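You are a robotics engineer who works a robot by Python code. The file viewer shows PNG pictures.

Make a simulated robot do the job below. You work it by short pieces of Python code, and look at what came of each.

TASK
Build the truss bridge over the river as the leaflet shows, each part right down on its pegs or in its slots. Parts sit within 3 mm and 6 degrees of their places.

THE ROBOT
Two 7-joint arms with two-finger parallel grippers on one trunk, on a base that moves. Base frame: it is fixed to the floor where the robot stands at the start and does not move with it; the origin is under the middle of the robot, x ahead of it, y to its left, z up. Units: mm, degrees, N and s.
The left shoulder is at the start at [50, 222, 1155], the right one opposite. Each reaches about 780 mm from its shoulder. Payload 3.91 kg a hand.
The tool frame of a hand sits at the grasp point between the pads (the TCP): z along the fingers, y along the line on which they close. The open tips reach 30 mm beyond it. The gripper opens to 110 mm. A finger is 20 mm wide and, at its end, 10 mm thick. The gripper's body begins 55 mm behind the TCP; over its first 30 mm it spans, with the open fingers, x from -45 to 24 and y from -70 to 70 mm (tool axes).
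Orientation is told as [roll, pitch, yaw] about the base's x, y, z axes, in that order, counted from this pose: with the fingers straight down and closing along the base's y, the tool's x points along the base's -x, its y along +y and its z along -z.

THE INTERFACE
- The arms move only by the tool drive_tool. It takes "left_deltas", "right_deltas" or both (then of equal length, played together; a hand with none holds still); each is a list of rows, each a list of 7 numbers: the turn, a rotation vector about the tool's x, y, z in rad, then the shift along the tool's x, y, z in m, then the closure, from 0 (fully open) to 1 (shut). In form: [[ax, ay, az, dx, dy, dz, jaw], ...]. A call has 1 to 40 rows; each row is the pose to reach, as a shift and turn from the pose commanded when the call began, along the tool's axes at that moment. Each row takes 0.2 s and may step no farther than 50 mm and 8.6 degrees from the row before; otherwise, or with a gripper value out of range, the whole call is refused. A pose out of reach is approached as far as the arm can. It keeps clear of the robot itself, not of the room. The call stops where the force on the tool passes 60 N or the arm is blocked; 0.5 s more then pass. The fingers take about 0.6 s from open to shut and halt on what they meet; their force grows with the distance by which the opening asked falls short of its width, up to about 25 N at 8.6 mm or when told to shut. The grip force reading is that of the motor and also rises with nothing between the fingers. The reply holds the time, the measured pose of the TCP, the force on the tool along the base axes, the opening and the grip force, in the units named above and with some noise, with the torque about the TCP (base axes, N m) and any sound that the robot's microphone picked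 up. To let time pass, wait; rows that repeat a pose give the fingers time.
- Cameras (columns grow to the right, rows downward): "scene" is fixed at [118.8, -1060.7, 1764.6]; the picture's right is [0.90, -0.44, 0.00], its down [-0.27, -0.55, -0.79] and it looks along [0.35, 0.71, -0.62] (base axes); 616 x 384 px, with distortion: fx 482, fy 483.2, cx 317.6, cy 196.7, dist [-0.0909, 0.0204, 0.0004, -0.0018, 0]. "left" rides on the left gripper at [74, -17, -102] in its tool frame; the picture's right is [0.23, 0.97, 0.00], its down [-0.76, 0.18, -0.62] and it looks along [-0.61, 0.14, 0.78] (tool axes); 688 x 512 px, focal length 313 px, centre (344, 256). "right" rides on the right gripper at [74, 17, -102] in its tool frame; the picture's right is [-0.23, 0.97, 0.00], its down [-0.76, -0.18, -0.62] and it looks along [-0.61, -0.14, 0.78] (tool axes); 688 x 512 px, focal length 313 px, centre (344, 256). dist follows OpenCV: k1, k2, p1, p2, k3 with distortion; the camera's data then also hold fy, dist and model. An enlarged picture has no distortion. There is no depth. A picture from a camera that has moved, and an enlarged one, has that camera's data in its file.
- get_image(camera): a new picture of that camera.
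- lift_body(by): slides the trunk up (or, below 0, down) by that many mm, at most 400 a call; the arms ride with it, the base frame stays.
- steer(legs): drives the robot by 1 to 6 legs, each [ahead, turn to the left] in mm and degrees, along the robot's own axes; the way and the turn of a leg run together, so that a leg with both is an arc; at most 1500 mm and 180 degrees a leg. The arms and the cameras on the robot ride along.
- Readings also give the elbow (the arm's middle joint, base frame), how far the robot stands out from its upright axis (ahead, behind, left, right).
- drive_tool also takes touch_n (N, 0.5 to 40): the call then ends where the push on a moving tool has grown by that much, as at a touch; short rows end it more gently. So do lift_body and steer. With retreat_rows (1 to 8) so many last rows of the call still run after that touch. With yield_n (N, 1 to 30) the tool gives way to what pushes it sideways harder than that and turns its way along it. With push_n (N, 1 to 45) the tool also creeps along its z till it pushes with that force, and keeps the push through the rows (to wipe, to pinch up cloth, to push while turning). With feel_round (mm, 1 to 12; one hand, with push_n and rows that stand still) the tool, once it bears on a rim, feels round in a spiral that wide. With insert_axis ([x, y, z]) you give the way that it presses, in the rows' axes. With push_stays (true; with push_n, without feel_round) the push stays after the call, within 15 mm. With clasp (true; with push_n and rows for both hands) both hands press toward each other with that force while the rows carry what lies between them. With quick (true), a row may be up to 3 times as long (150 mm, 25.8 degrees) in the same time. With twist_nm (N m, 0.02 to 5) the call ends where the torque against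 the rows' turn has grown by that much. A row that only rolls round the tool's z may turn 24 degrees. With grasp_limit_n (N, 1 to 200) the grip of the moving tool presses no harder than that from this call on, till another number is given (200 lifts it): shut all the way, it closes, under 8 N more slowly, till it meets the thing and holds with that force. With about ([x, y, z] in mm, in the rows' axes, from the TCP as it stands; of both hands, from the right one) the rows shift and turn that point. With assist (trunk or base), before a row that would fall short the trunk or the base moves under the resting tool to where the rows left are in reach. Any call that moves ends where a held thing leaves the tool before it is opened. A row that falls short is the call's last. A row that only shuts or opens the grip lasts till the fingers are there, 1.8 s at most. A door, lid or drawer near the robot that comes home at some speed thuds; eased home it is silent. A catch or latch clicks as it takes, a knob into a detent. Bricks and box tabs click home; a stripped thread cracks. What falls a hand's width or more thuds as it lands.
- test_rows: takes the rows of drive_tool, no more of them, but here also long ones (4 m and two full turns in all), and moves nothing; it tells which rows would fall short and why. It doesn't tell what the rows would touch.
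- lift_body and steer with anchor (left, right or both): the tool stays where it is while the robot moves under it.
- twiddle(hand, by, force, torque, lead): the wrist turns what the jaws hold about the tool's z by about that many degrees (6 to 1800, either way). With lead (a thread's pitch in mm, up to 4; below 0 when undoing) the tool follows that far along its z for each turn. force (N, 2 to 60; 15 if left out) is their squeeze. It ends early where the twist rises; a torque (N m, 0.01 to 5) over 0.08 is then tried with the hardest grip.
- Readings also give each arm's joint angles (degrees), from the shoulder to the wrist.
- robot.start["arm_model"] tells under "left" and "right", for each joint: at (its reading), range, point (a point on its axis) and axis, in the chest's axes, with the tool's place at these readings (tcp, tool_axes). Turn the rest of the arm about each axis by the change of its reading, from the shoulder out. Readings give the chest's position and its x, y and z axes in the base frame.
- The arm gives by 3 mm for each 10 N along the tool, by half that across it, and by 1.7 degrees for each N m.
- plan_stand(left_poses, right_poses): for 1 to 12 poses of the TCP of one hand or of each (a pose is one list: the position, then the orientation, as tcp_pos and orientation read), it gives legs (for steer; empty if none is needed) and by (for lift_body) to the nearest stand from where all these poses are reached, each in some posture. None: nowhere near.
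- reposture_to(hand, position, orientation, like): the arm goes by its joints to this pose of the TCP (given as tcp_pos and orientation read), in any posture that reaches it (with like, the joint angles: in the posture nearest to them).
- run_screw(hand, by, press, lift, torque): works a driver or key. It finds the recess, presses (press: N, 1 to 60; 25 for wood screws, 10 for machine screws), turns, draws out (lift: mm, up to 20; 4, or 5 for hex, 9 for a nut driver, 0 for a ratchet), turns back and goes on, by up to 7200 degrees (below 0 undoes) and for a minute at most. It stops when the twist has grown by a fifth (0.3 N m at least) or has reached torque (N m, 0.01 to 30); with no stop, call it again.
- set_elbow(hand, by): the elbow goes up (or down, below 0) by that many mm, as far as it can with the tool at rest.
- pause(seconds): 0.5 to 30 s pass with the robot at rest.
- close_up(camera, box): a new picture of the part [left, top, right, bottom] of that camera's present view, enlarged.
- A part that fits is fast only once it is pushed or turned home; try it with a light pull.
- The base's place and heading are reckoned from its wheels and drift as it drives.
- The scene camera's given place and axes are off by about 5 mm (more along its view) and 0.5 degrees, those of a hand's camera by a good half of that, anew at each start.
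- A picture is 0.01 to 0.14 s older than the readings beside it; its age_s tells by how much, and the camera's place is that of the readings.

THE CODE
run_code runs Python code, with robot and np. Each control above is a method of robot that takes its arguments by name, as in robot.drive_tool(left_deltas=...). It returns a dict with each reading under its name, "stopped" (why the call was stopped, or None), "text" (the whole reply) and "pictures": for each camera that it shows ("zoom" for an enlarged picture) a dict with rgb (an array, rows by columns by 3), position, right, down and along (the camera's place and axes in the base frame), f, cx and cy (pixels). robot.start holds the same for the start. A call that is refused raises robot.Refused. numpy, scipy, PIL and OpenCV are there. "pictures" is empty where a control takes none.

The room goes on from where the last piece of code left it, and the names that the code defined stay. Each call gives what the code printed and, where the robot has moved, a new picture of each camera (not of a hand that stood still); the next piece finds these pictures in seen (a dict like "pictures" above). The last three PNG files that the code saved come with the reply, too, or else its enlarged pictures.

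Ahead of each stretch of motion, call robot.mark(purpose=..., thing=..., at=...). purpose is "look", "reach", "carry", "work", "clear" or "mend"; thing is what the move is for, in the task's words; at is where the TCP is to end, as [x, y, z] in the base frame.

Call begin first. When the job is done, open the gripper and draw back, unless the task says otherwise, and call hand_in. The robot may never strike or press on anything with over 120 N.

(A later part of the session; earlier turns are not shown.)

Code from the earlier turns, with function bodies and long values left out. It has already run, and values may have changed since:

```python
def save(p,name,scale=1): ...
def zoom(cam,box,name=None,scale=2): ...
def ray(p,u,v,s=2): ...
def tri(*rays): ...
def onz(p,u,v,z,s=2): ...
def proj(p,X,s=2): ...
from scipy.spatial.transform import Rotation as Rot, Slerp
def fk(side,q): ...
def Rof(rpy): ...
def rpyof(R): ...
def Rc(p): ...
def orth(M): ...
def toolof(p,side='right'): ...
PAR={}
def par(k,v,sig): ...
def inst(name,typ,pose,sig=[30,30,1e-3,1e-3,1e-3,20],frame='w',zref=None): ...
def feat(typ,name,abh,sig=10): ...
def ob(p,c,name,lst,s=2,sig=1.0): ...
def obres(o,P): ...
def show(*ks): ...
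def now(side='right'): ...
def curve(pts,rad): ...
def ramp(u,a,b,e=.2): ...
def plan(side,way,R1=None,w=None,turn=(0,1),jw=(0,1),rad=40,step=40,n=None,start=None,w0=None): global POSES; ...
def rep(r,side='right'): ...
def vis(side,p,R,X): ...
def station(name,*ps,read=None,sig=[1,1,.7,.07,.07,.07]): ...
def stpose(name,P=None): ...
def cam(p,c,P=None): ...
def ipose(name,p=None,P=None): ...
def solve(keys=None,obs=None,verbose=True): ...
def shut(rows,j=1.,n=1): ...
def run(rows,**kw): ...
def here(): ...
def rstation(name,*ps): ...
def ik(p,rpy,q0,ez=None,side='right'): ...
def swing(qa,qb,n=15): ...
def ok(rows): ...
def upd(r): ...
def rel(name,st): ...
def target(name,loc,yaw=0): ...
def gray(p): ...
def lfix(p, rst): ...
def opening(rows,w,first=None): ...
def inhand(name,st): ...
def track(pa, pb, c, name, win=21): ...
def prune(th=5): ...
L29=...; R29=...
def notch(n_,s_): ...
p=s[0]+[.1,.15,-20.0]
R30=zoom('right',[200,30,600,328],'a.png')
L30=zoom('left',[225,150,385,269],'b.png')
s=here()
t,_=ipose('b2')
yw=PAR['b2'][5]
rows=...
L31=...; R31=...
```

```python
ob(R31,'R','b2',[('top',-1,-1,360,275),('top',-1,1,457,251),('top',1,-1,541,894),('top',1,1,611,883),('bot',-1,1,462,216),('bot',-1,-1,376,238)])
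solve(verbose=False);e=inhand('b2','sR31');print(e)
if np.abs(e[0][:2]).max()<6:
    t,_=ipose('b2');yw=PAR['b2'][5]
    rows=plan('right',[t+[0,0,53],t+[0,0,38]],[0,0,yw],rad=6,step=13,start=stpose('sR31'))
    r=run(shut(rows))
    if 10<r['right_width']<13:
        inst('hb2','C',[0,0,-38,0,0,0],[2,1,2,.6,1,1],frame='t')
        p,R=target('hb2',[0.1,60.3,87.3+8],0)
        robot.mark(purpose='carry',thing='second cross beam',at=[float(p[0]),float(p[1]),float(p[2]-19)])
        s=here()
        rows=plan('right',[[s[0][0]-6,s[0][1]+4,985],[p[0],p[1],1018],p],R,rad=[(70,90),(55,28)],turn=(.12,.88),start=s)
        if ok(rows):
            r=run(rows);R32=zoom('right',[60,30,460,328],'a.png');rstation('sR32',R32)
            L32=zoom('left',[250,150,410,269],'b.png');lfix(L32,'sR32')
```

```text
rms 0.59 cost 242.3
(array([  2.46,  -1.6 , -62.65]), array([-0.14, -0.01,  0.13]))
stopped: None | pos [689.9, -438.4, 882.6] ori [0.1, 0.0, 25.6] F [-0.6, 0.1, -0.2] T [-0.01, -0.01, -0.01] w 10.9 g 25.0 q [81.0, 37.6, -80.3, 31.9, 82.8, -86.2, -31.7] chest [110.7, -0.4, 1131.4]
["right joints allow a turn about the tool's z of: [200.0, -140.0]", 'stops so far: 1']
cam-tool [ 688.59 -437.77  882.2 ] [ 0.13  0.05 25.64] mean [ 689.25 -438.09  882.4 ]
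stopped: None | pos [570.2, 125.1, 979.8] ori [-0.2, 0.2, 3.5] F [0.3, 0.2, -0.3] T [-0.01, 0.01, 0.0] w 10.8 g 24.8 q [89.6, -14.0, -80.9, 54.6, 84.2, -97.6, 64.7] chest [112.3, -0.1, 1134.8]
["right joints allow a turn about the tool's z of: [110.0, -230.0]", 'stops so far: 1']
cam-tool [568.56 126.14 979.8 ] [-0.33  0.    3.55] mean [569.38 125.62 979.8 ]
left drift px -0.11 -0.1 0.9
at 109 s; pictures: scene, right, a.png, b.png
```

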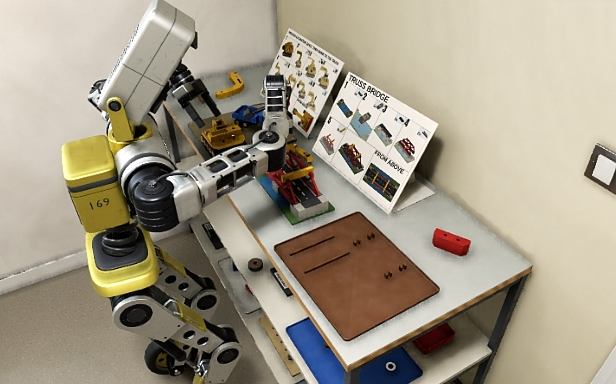

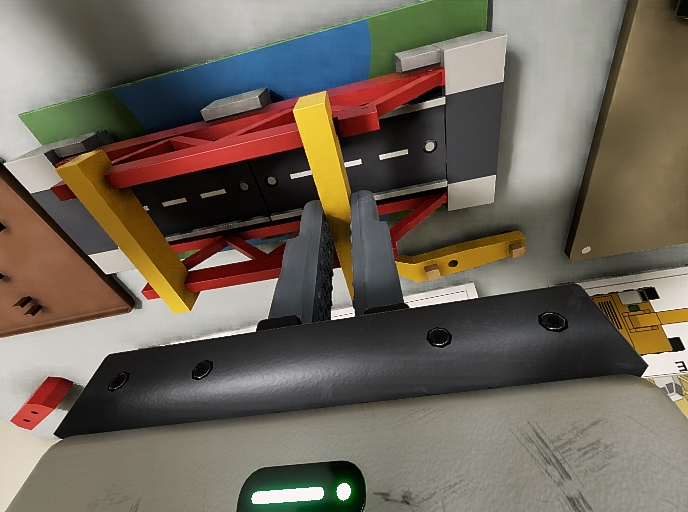

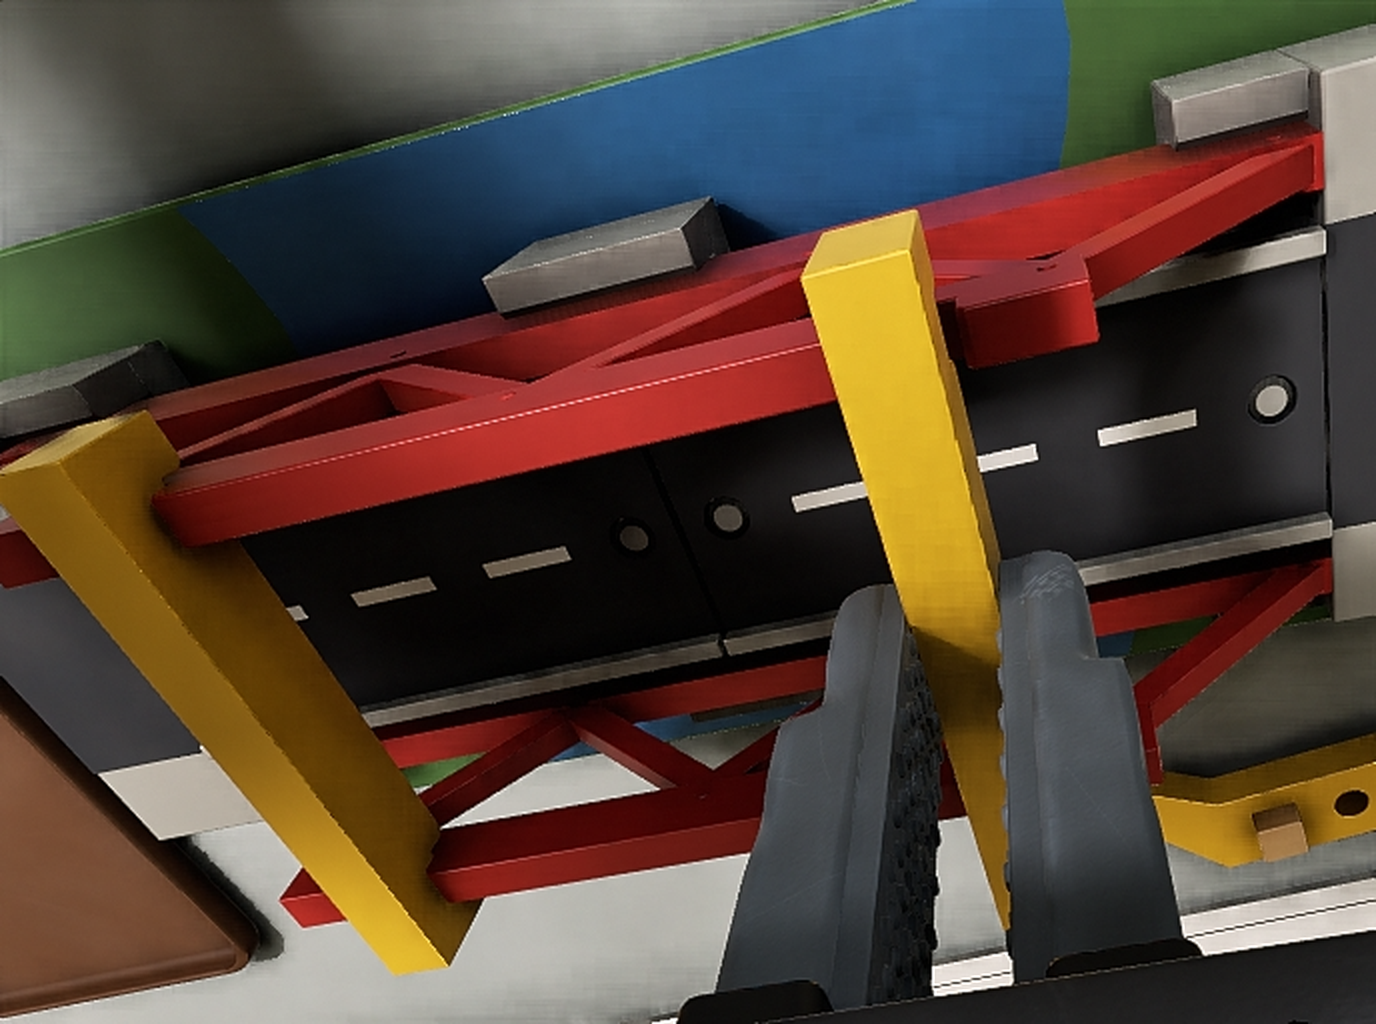

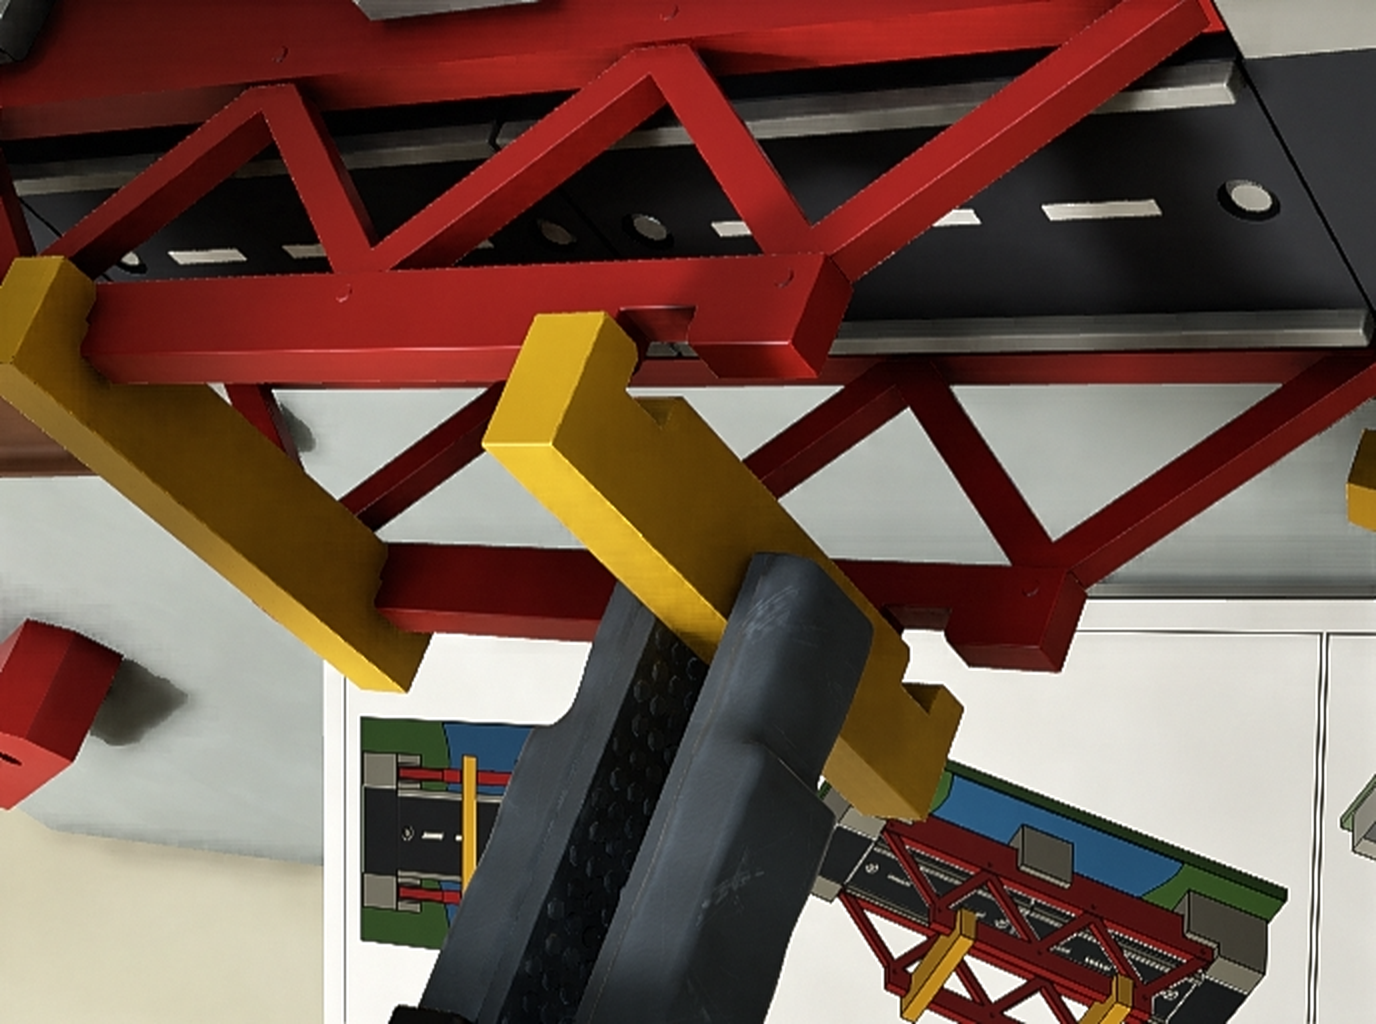

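```python
inst('ptA2','T',PAR['ptA']+[0,.5,0,0,0,0],[.3,.6,.1,.3,.05,.2],frame='base');inst('pb1','C',[0,-59.5,75.9,0,0,0],[2,2,2,2,2,2],frame='base')
ob(R32,'R','hb2',[('top',-1,-1,802,276),('top',-1,1,910,250),('bot',-1,1,916,209),('bot',-1,-1,823,232)])
ob(R32,'R','ptB',[('te',1,1,1089,279),('te',1,-1,1099,339),('no',1,-1,977,369),('ni',-1,-1,193,547),('v',-1,1,379,379)],sig=1.3)
ob(R32,'R','ptA2',[('te',-1,1,279,901),('te',-1,-1,302,928)],sig=1.3)
ob(R32,'R','base',[('apeg',0,1,1272,400),('ri',-1,1,1327,226),('ro',1,-1,98,773),('ao',1,-1,160,840),('kNR',1,1,177,209),('wall',-1,1,1167,102)])
ob(R32,'R','ppier3',[('peg',0,-1,633,537),('peg',0,1,728,517),('top',-1,-1,482,279),('top',-1,1,681,227)])
ob(R32,'R','pb1',[('top',1,-1,393,976),('top',1,1,451,966),('top',-1,1,58,461),('bot',-1,1,145,409)])
ob(L31,'L','pb1',[('top',-1,-1,177,362),('top',-1,1,225,362),('bot',-1,1,278,254),('bot',-1,-1,231,257),('top',1,1,621,693),('top',1,-1,578,689)])
ob(L32,'L','hb2',[('top',-1,-1,481,443),('top',-1,1,552,444),('bot',-1,1,606,311),('bot',-1,-1,536,313),('top',1,1,924,821),('bot',1,1,964,710),('no',-1,1,625,391),('ni',-1,1,662,429),('ni',1,1,901,680),('no',1,1,929,713)])
ob(L32,'L','ptB',[('nbi',1,1,621,308),('nbo',1,1,697,305),('te',1,1,788,342)])
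ob(L32,'L','ptA2',[('nbi',1,1,886,604),('nbo',1,1,952,607),('te',1,-1,1058,673),('te',1,1,1041,643)])
solve();show('hb2','ptA2','pb1');print(rel('hb2','sR32'));print(notch('ptA2',1),notch('ptB',1))
```

```text
res 6 R0 pier ('peg', 0, -1) [0.48 2.86]
res 6 R0 pier ('peg', 0, 1) [0.57 3.12]
res 36 L hpier ('top', 1, 1) [ 2.46 -0.65]
res 131 R base ('wall', -1, 1) [ 2.63 -0.3 ]
rms 0.6 cost 263.8
hb2 [ -1.29   0.16 -38.76   0.09  -0.03   0.22] +- [0.22 0.21 0.48 0.38 0.16 0.17]
ptA2 [38.18  0.28 11.8  -0.18  0.05 89.89] +- [0.26 0.27 0.1  0.23 0.05 0.14]
pb1 [ -0.52 -58.85  76.01  -0.09  -0.1   -0.17] +- [0.27 0.41 0.28 0.74 0.2  0.25]
(array([-3.94, 60.18, 91.98]), array([-0.19,  0.07,  0.38]))
[38.08 60.32 81.35] [-37.76  60.44  81.49]
at 109 s; pictures: none, as the robot has not moved
```

```python
p,R=target('hb2',[0,60.3,75.9],0)
rows=plan('right',[p+[0,0,13.5],p+[0,0,-4]],R,turn=(0,.25),rad=1,step=2.5,start=stpose('sR32'))
r=run(rows,touch_n=5);print(p)
R33=zoom('right',[60,30,460,328],'a.png');rstation('sR33',R33)
L33=zoom('left',[250,150,410,269],'b.png');lfix(L33,'sR33')
```

```text
stopped: stopped in row 12 (right hand): the force on the tool changed by as much as was asked; the commanded pose now lies on the row's line, as far along as the tool got | pos [574.5, 125.7, 964.1] ori [0.0, 0.0, 3.0] F [-0.6, 1.2, 1.5] T [0.0, 0.02, -0.01] w 10.8 g 25.2 q [87.8, -13.9, -81.5, 54.1, 82.9, -95.8, 64.4] chest [112.2, -0.1, 1134.7]
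["right joints allow a turn about the tool's z of: [110.0, -230.0]", 'stops so far: 1', "stopped in row 12 (right hand): the force on the tool changed by as much as was asked; the commanded pose now lies on the row's line, as far along as the tool got"]
cam-tool [573.74 127.64 964.13] [ 0.23 -0.08  3.09] mean [574.12 126.67 964.12]
[572.92 126.23 964.69]
left drift px 0.27 -0.08 0.84
at 111 s; pictures: scene, right, a.png, b.png
```

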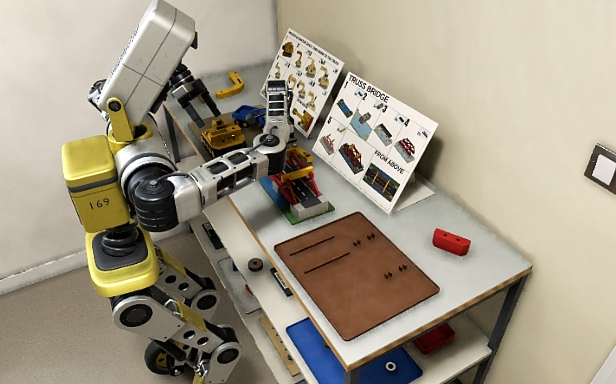

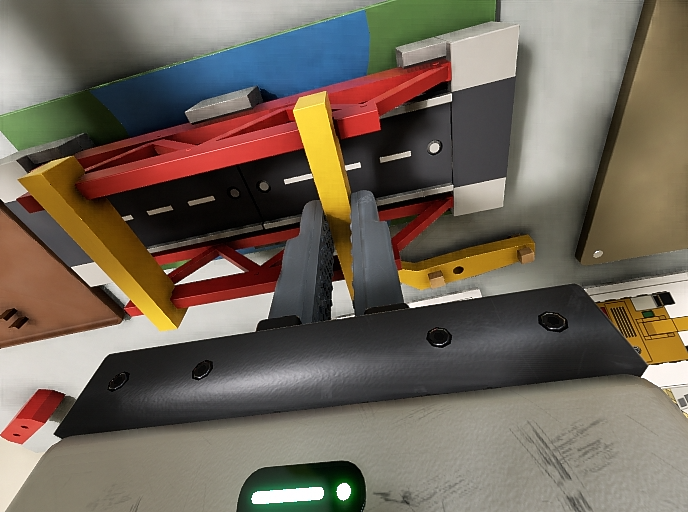

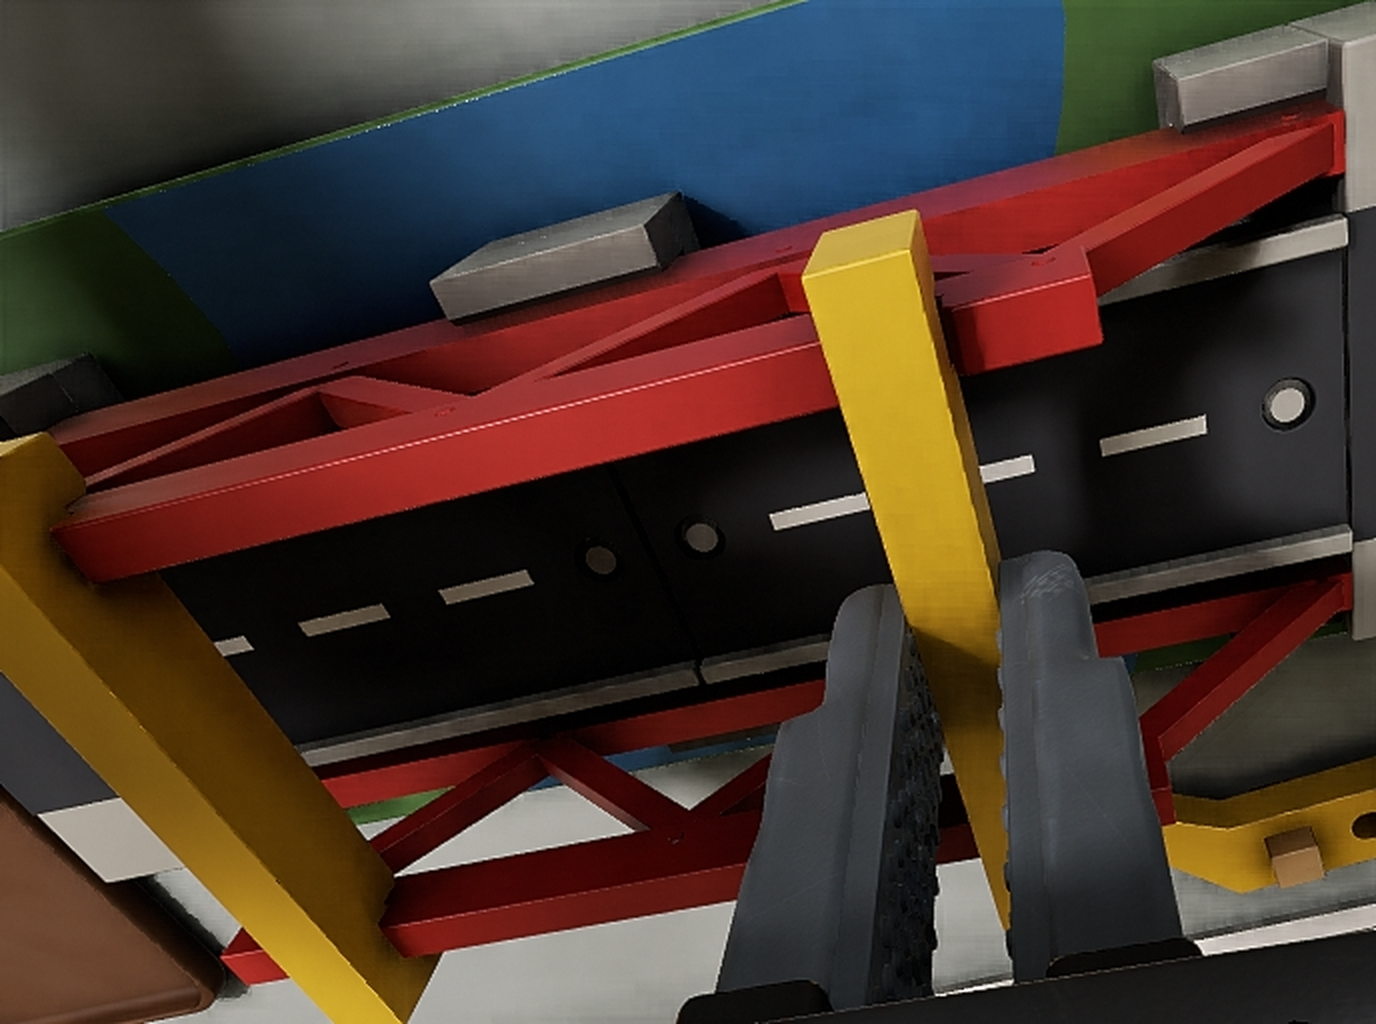

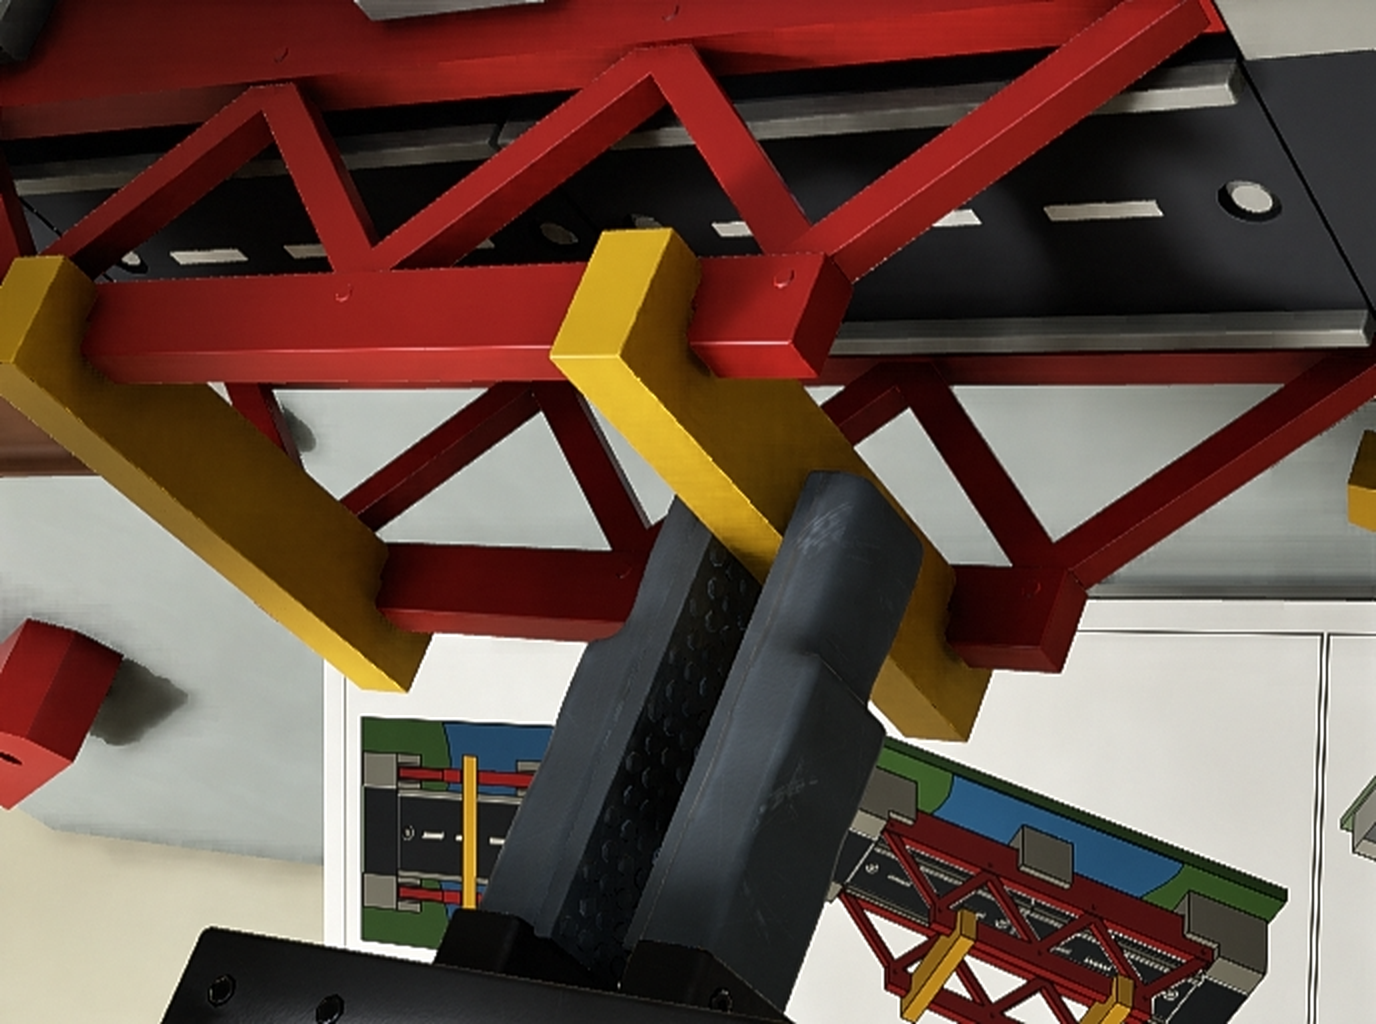

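```python
s=here()
robot.mark(purpose='clear',thing='second cross beam',at=[400,-70,1035])
r=run([[0,0,0,0,0,0,1-32/110]])
rows=plan('right',[[s[0][0],s[0][1],1022],[400,-70,1035]],[0,0,20],w=110,rad=[(32,60)],turn=(.2,1),jw=(.1,.8),start=s)
if ok(rows):
    r=run(rows);R34=zoom('right',[240,140,520,348],'a.png');rstation('sR34',R34)
    L34=zoom('left',[220,105,455,280],'b.png');lfix(L34,'sR34');S34=zoom('scene',[245,135,360,228],'c.png')
```

```text
stopped: None | pos [574.5, 125.6, 964.0] ori [0.0, 0.0, 3.0] F [0.7, 0.2, 0.6] T [-0.01, -0.03, -0.04] w 32.2 g 0.1 q [87.7, -13.9, -81.5, 54.1, 82.9, -95.8, 64.4] chest [112.3, -0.1, 1134.8]
['left_mean force: [-0.18, -0.01, 0.08]', 'right_mean force: [0.2, -0.03, 0.26]', "right joints allow a turn about the tool's z of: [110.0, -230.0]", 'stops so far: 1']
cam-tool [573.8  127.61 964.  ] [ 0.22 -0.05  3.08] mean [574.15 126.61 964.  ]
stopped: None | pos [401.0, -71.8, 1036.4] ori [-0.2, -0.4, 20.2] F [-0.1, 0.1, 0.5] T [-0.03, 0.03, 0.02] w 109.6 g 0.1 q [97.1, 30.0, -76.8, 127.3, 104.8, -99.4, 79.1] chest [112.3, -0.1, 1134.7]
["right joints allow a turn about the tool's z of: [140.0, -250.0]", 'stops so far: 1']
cam-tool [ 399.13  -71.08 1035.26] [-0.06 -0.34 20.11] mean [ 400.06  -71.44 1035.83]
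left drift px 0.1 -0.46 0.8
at 115 s; pictures: scene, right, a.png, b.png, c.png
```

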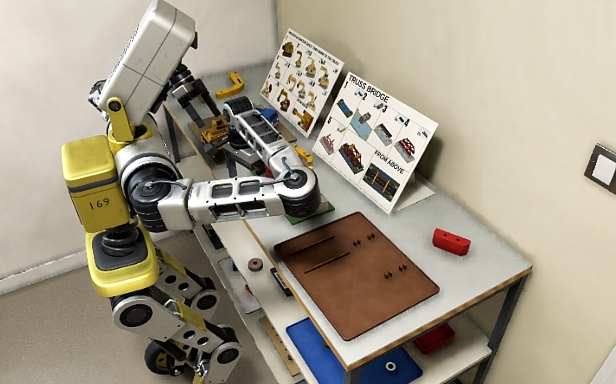

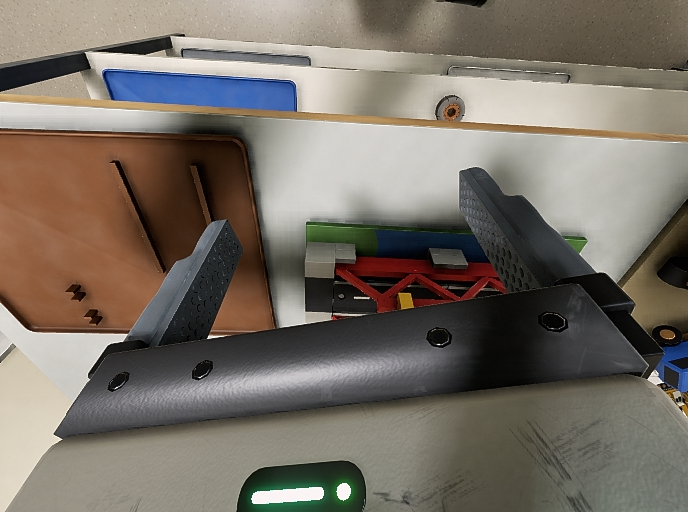

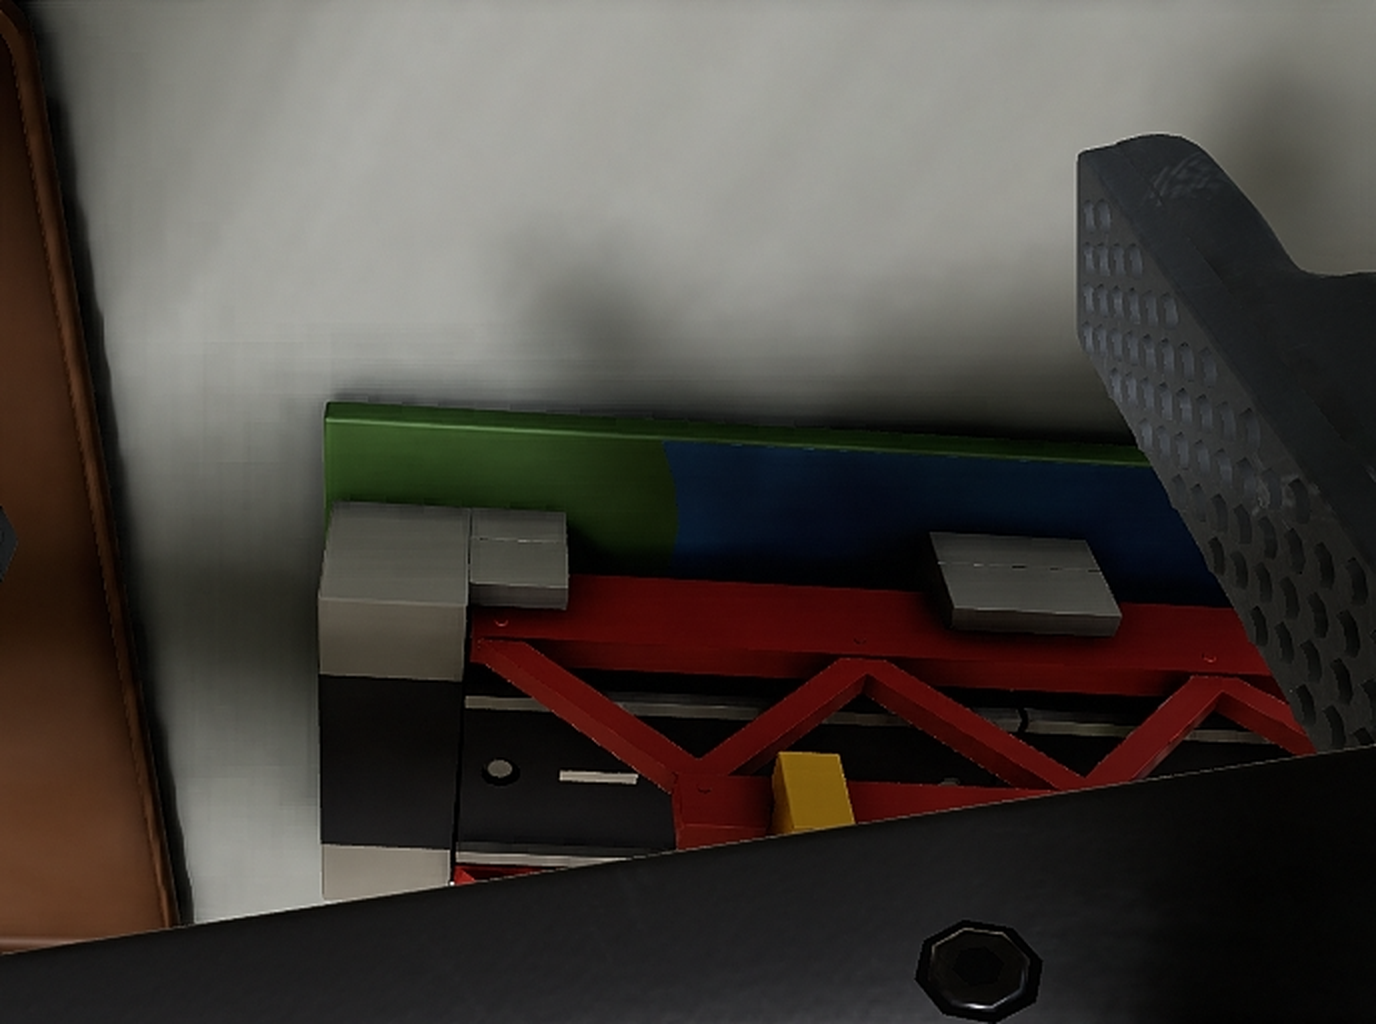

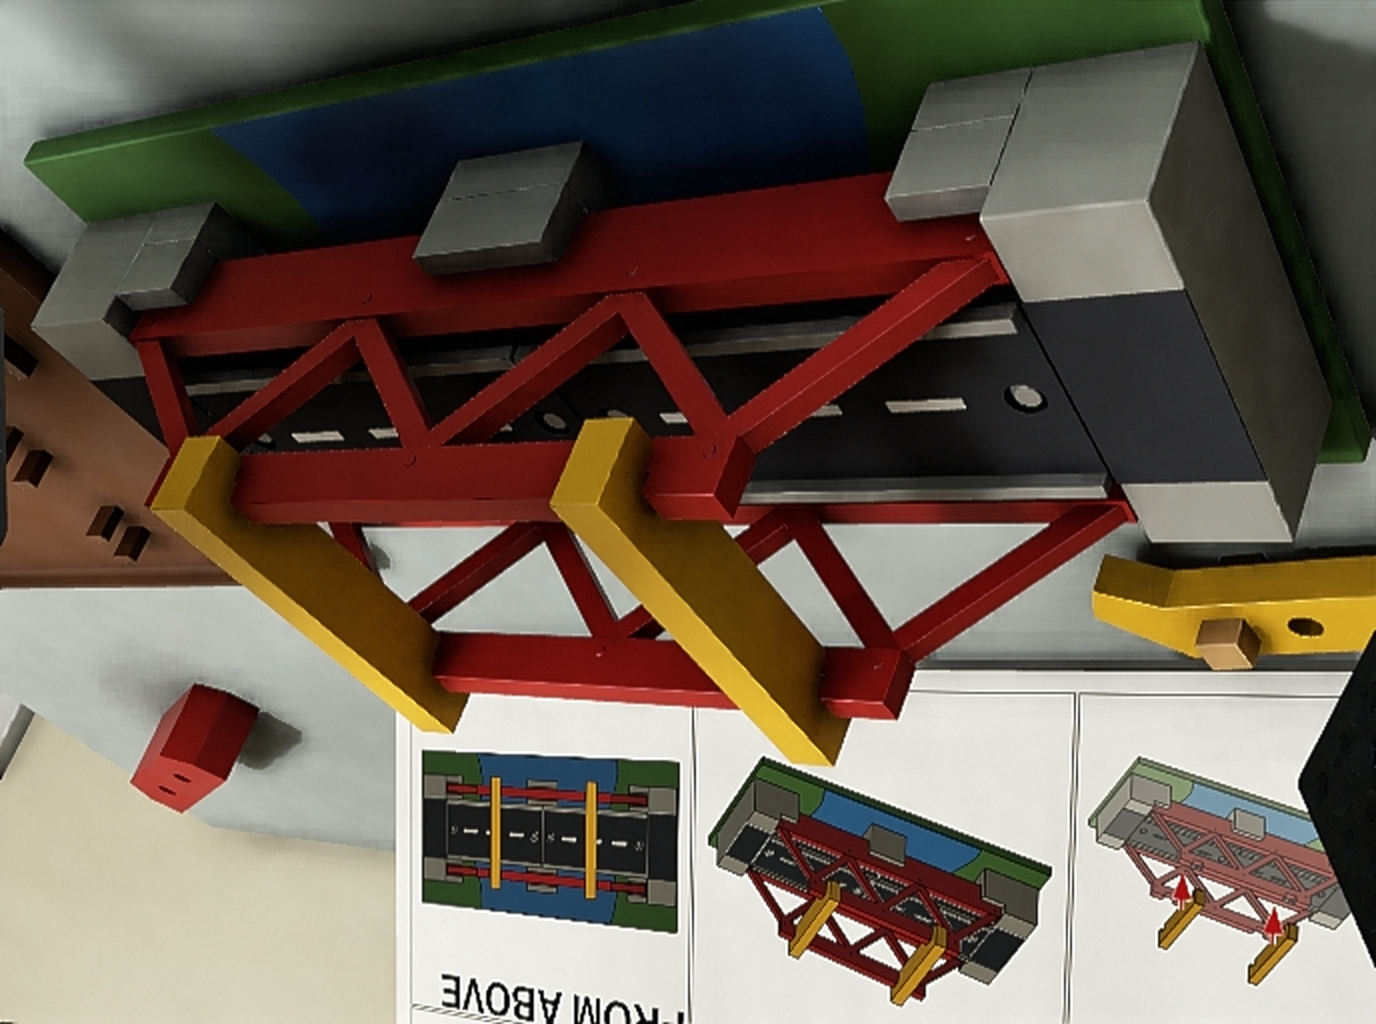

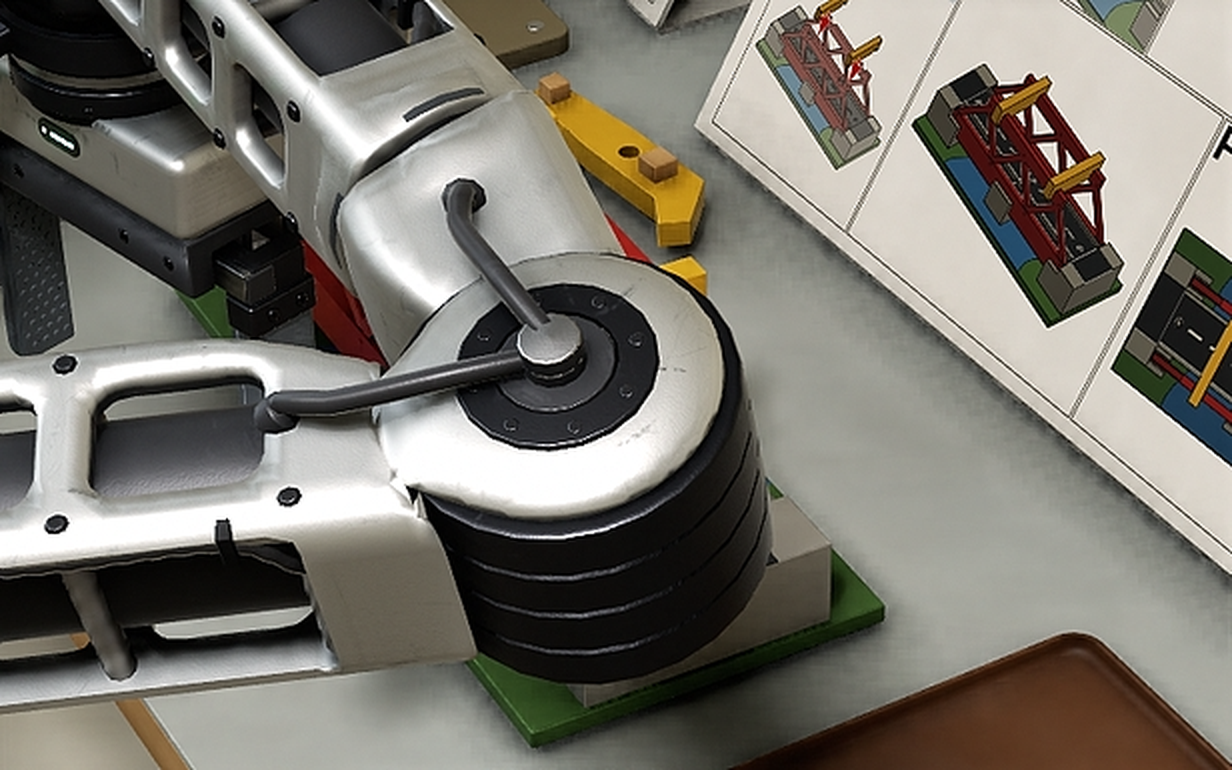

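```python
inst('pb2','C',[0,60,75.9,0,0,0],[3,3,3,3,3,3],frame='base')
ob(L34,'L','pb2',[('top',-1,-1,549,504),('top',-1,1,597,505),('bot',-1,1,632,417),('bot',-1,-1,585,419),('top',1,1,832,767),('top',1,-1,792,763)])
ob(L34,'L','pb1',[('top',-1,-1,150,510),('top',-1,1,183,510),('bot',-1,1,219,436),('top',1,1,453,735)])
ob(L34,'L','ptB',[('te',1,1,713,496),('v',1,1,619,311),('v',-1,1,355,335)]);ob(L34,'L','ptA2',[('te',1,-1,897,721),('v',1,1,793,536)])
ob(L34,'L','ppier3',[('bot',-1,1,585,140),('top',-1,1,538,240),('top',-1,-1,413,256)]);ob(L34,'L','pd1',[('dash',1,0,926,405)]);ob(L34,'L','pd2',[('dash',-1,0,318,437)])
solve()
for k,v in dict(ppier3=[0,0,0,0,0,0],pd1=[0,62.9,27.5,0,0,90],pd2=[0,-62.9,27.5,0,0,90],ptA2=[37.8,0,12,0,0,90],ptB=[-37.8,0,12,0,0,90],pb1=[0,-60,75.9,0,0,0],pb2=[0,60,75.9,0,0,0]).items(): print(k,PAR[k]-v)
```

```text
res 6 R0 pier ('peg', 0, -1) [0.49 2.86]
res 6 R0 pier ('peg', 0, 1) [0.58 3.12]
res 36 L hpier ('top', 1, 1) [ 2.47 -0.65]
res 131 R base ('wall', -1, 1) [ 2.59 -0.28]
res 141 L ptA2 ('v', 1, 1) [-2.5  -6.17]
rms 0.62 cost 278.1
ppier3 [-0.26  0.05 -0.02  0.    0.   -0.06]
pd1 [-0.46 -0.06  0.23  0.    0.   -0.17]
pd2 [-0.18  0.1   0.16  0.    0.    0.6 ]
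ptA2 [ 0.51  0.34 -0.18 -0.25  0.04 -0.13]
ptB [-0.51  0.47 -0.09  0.42  0.01 -0.05]
pb1 [-0.56  1.23  0.17 -0.04 -0.06 -0.2 ]
pb2 [-0.08  0.38  0.2   0.14  0.02 -0.31]
at 115 s; pictures: none, as the robot has not moved
```

Request:
hand_in()

```text
Handed in.
```

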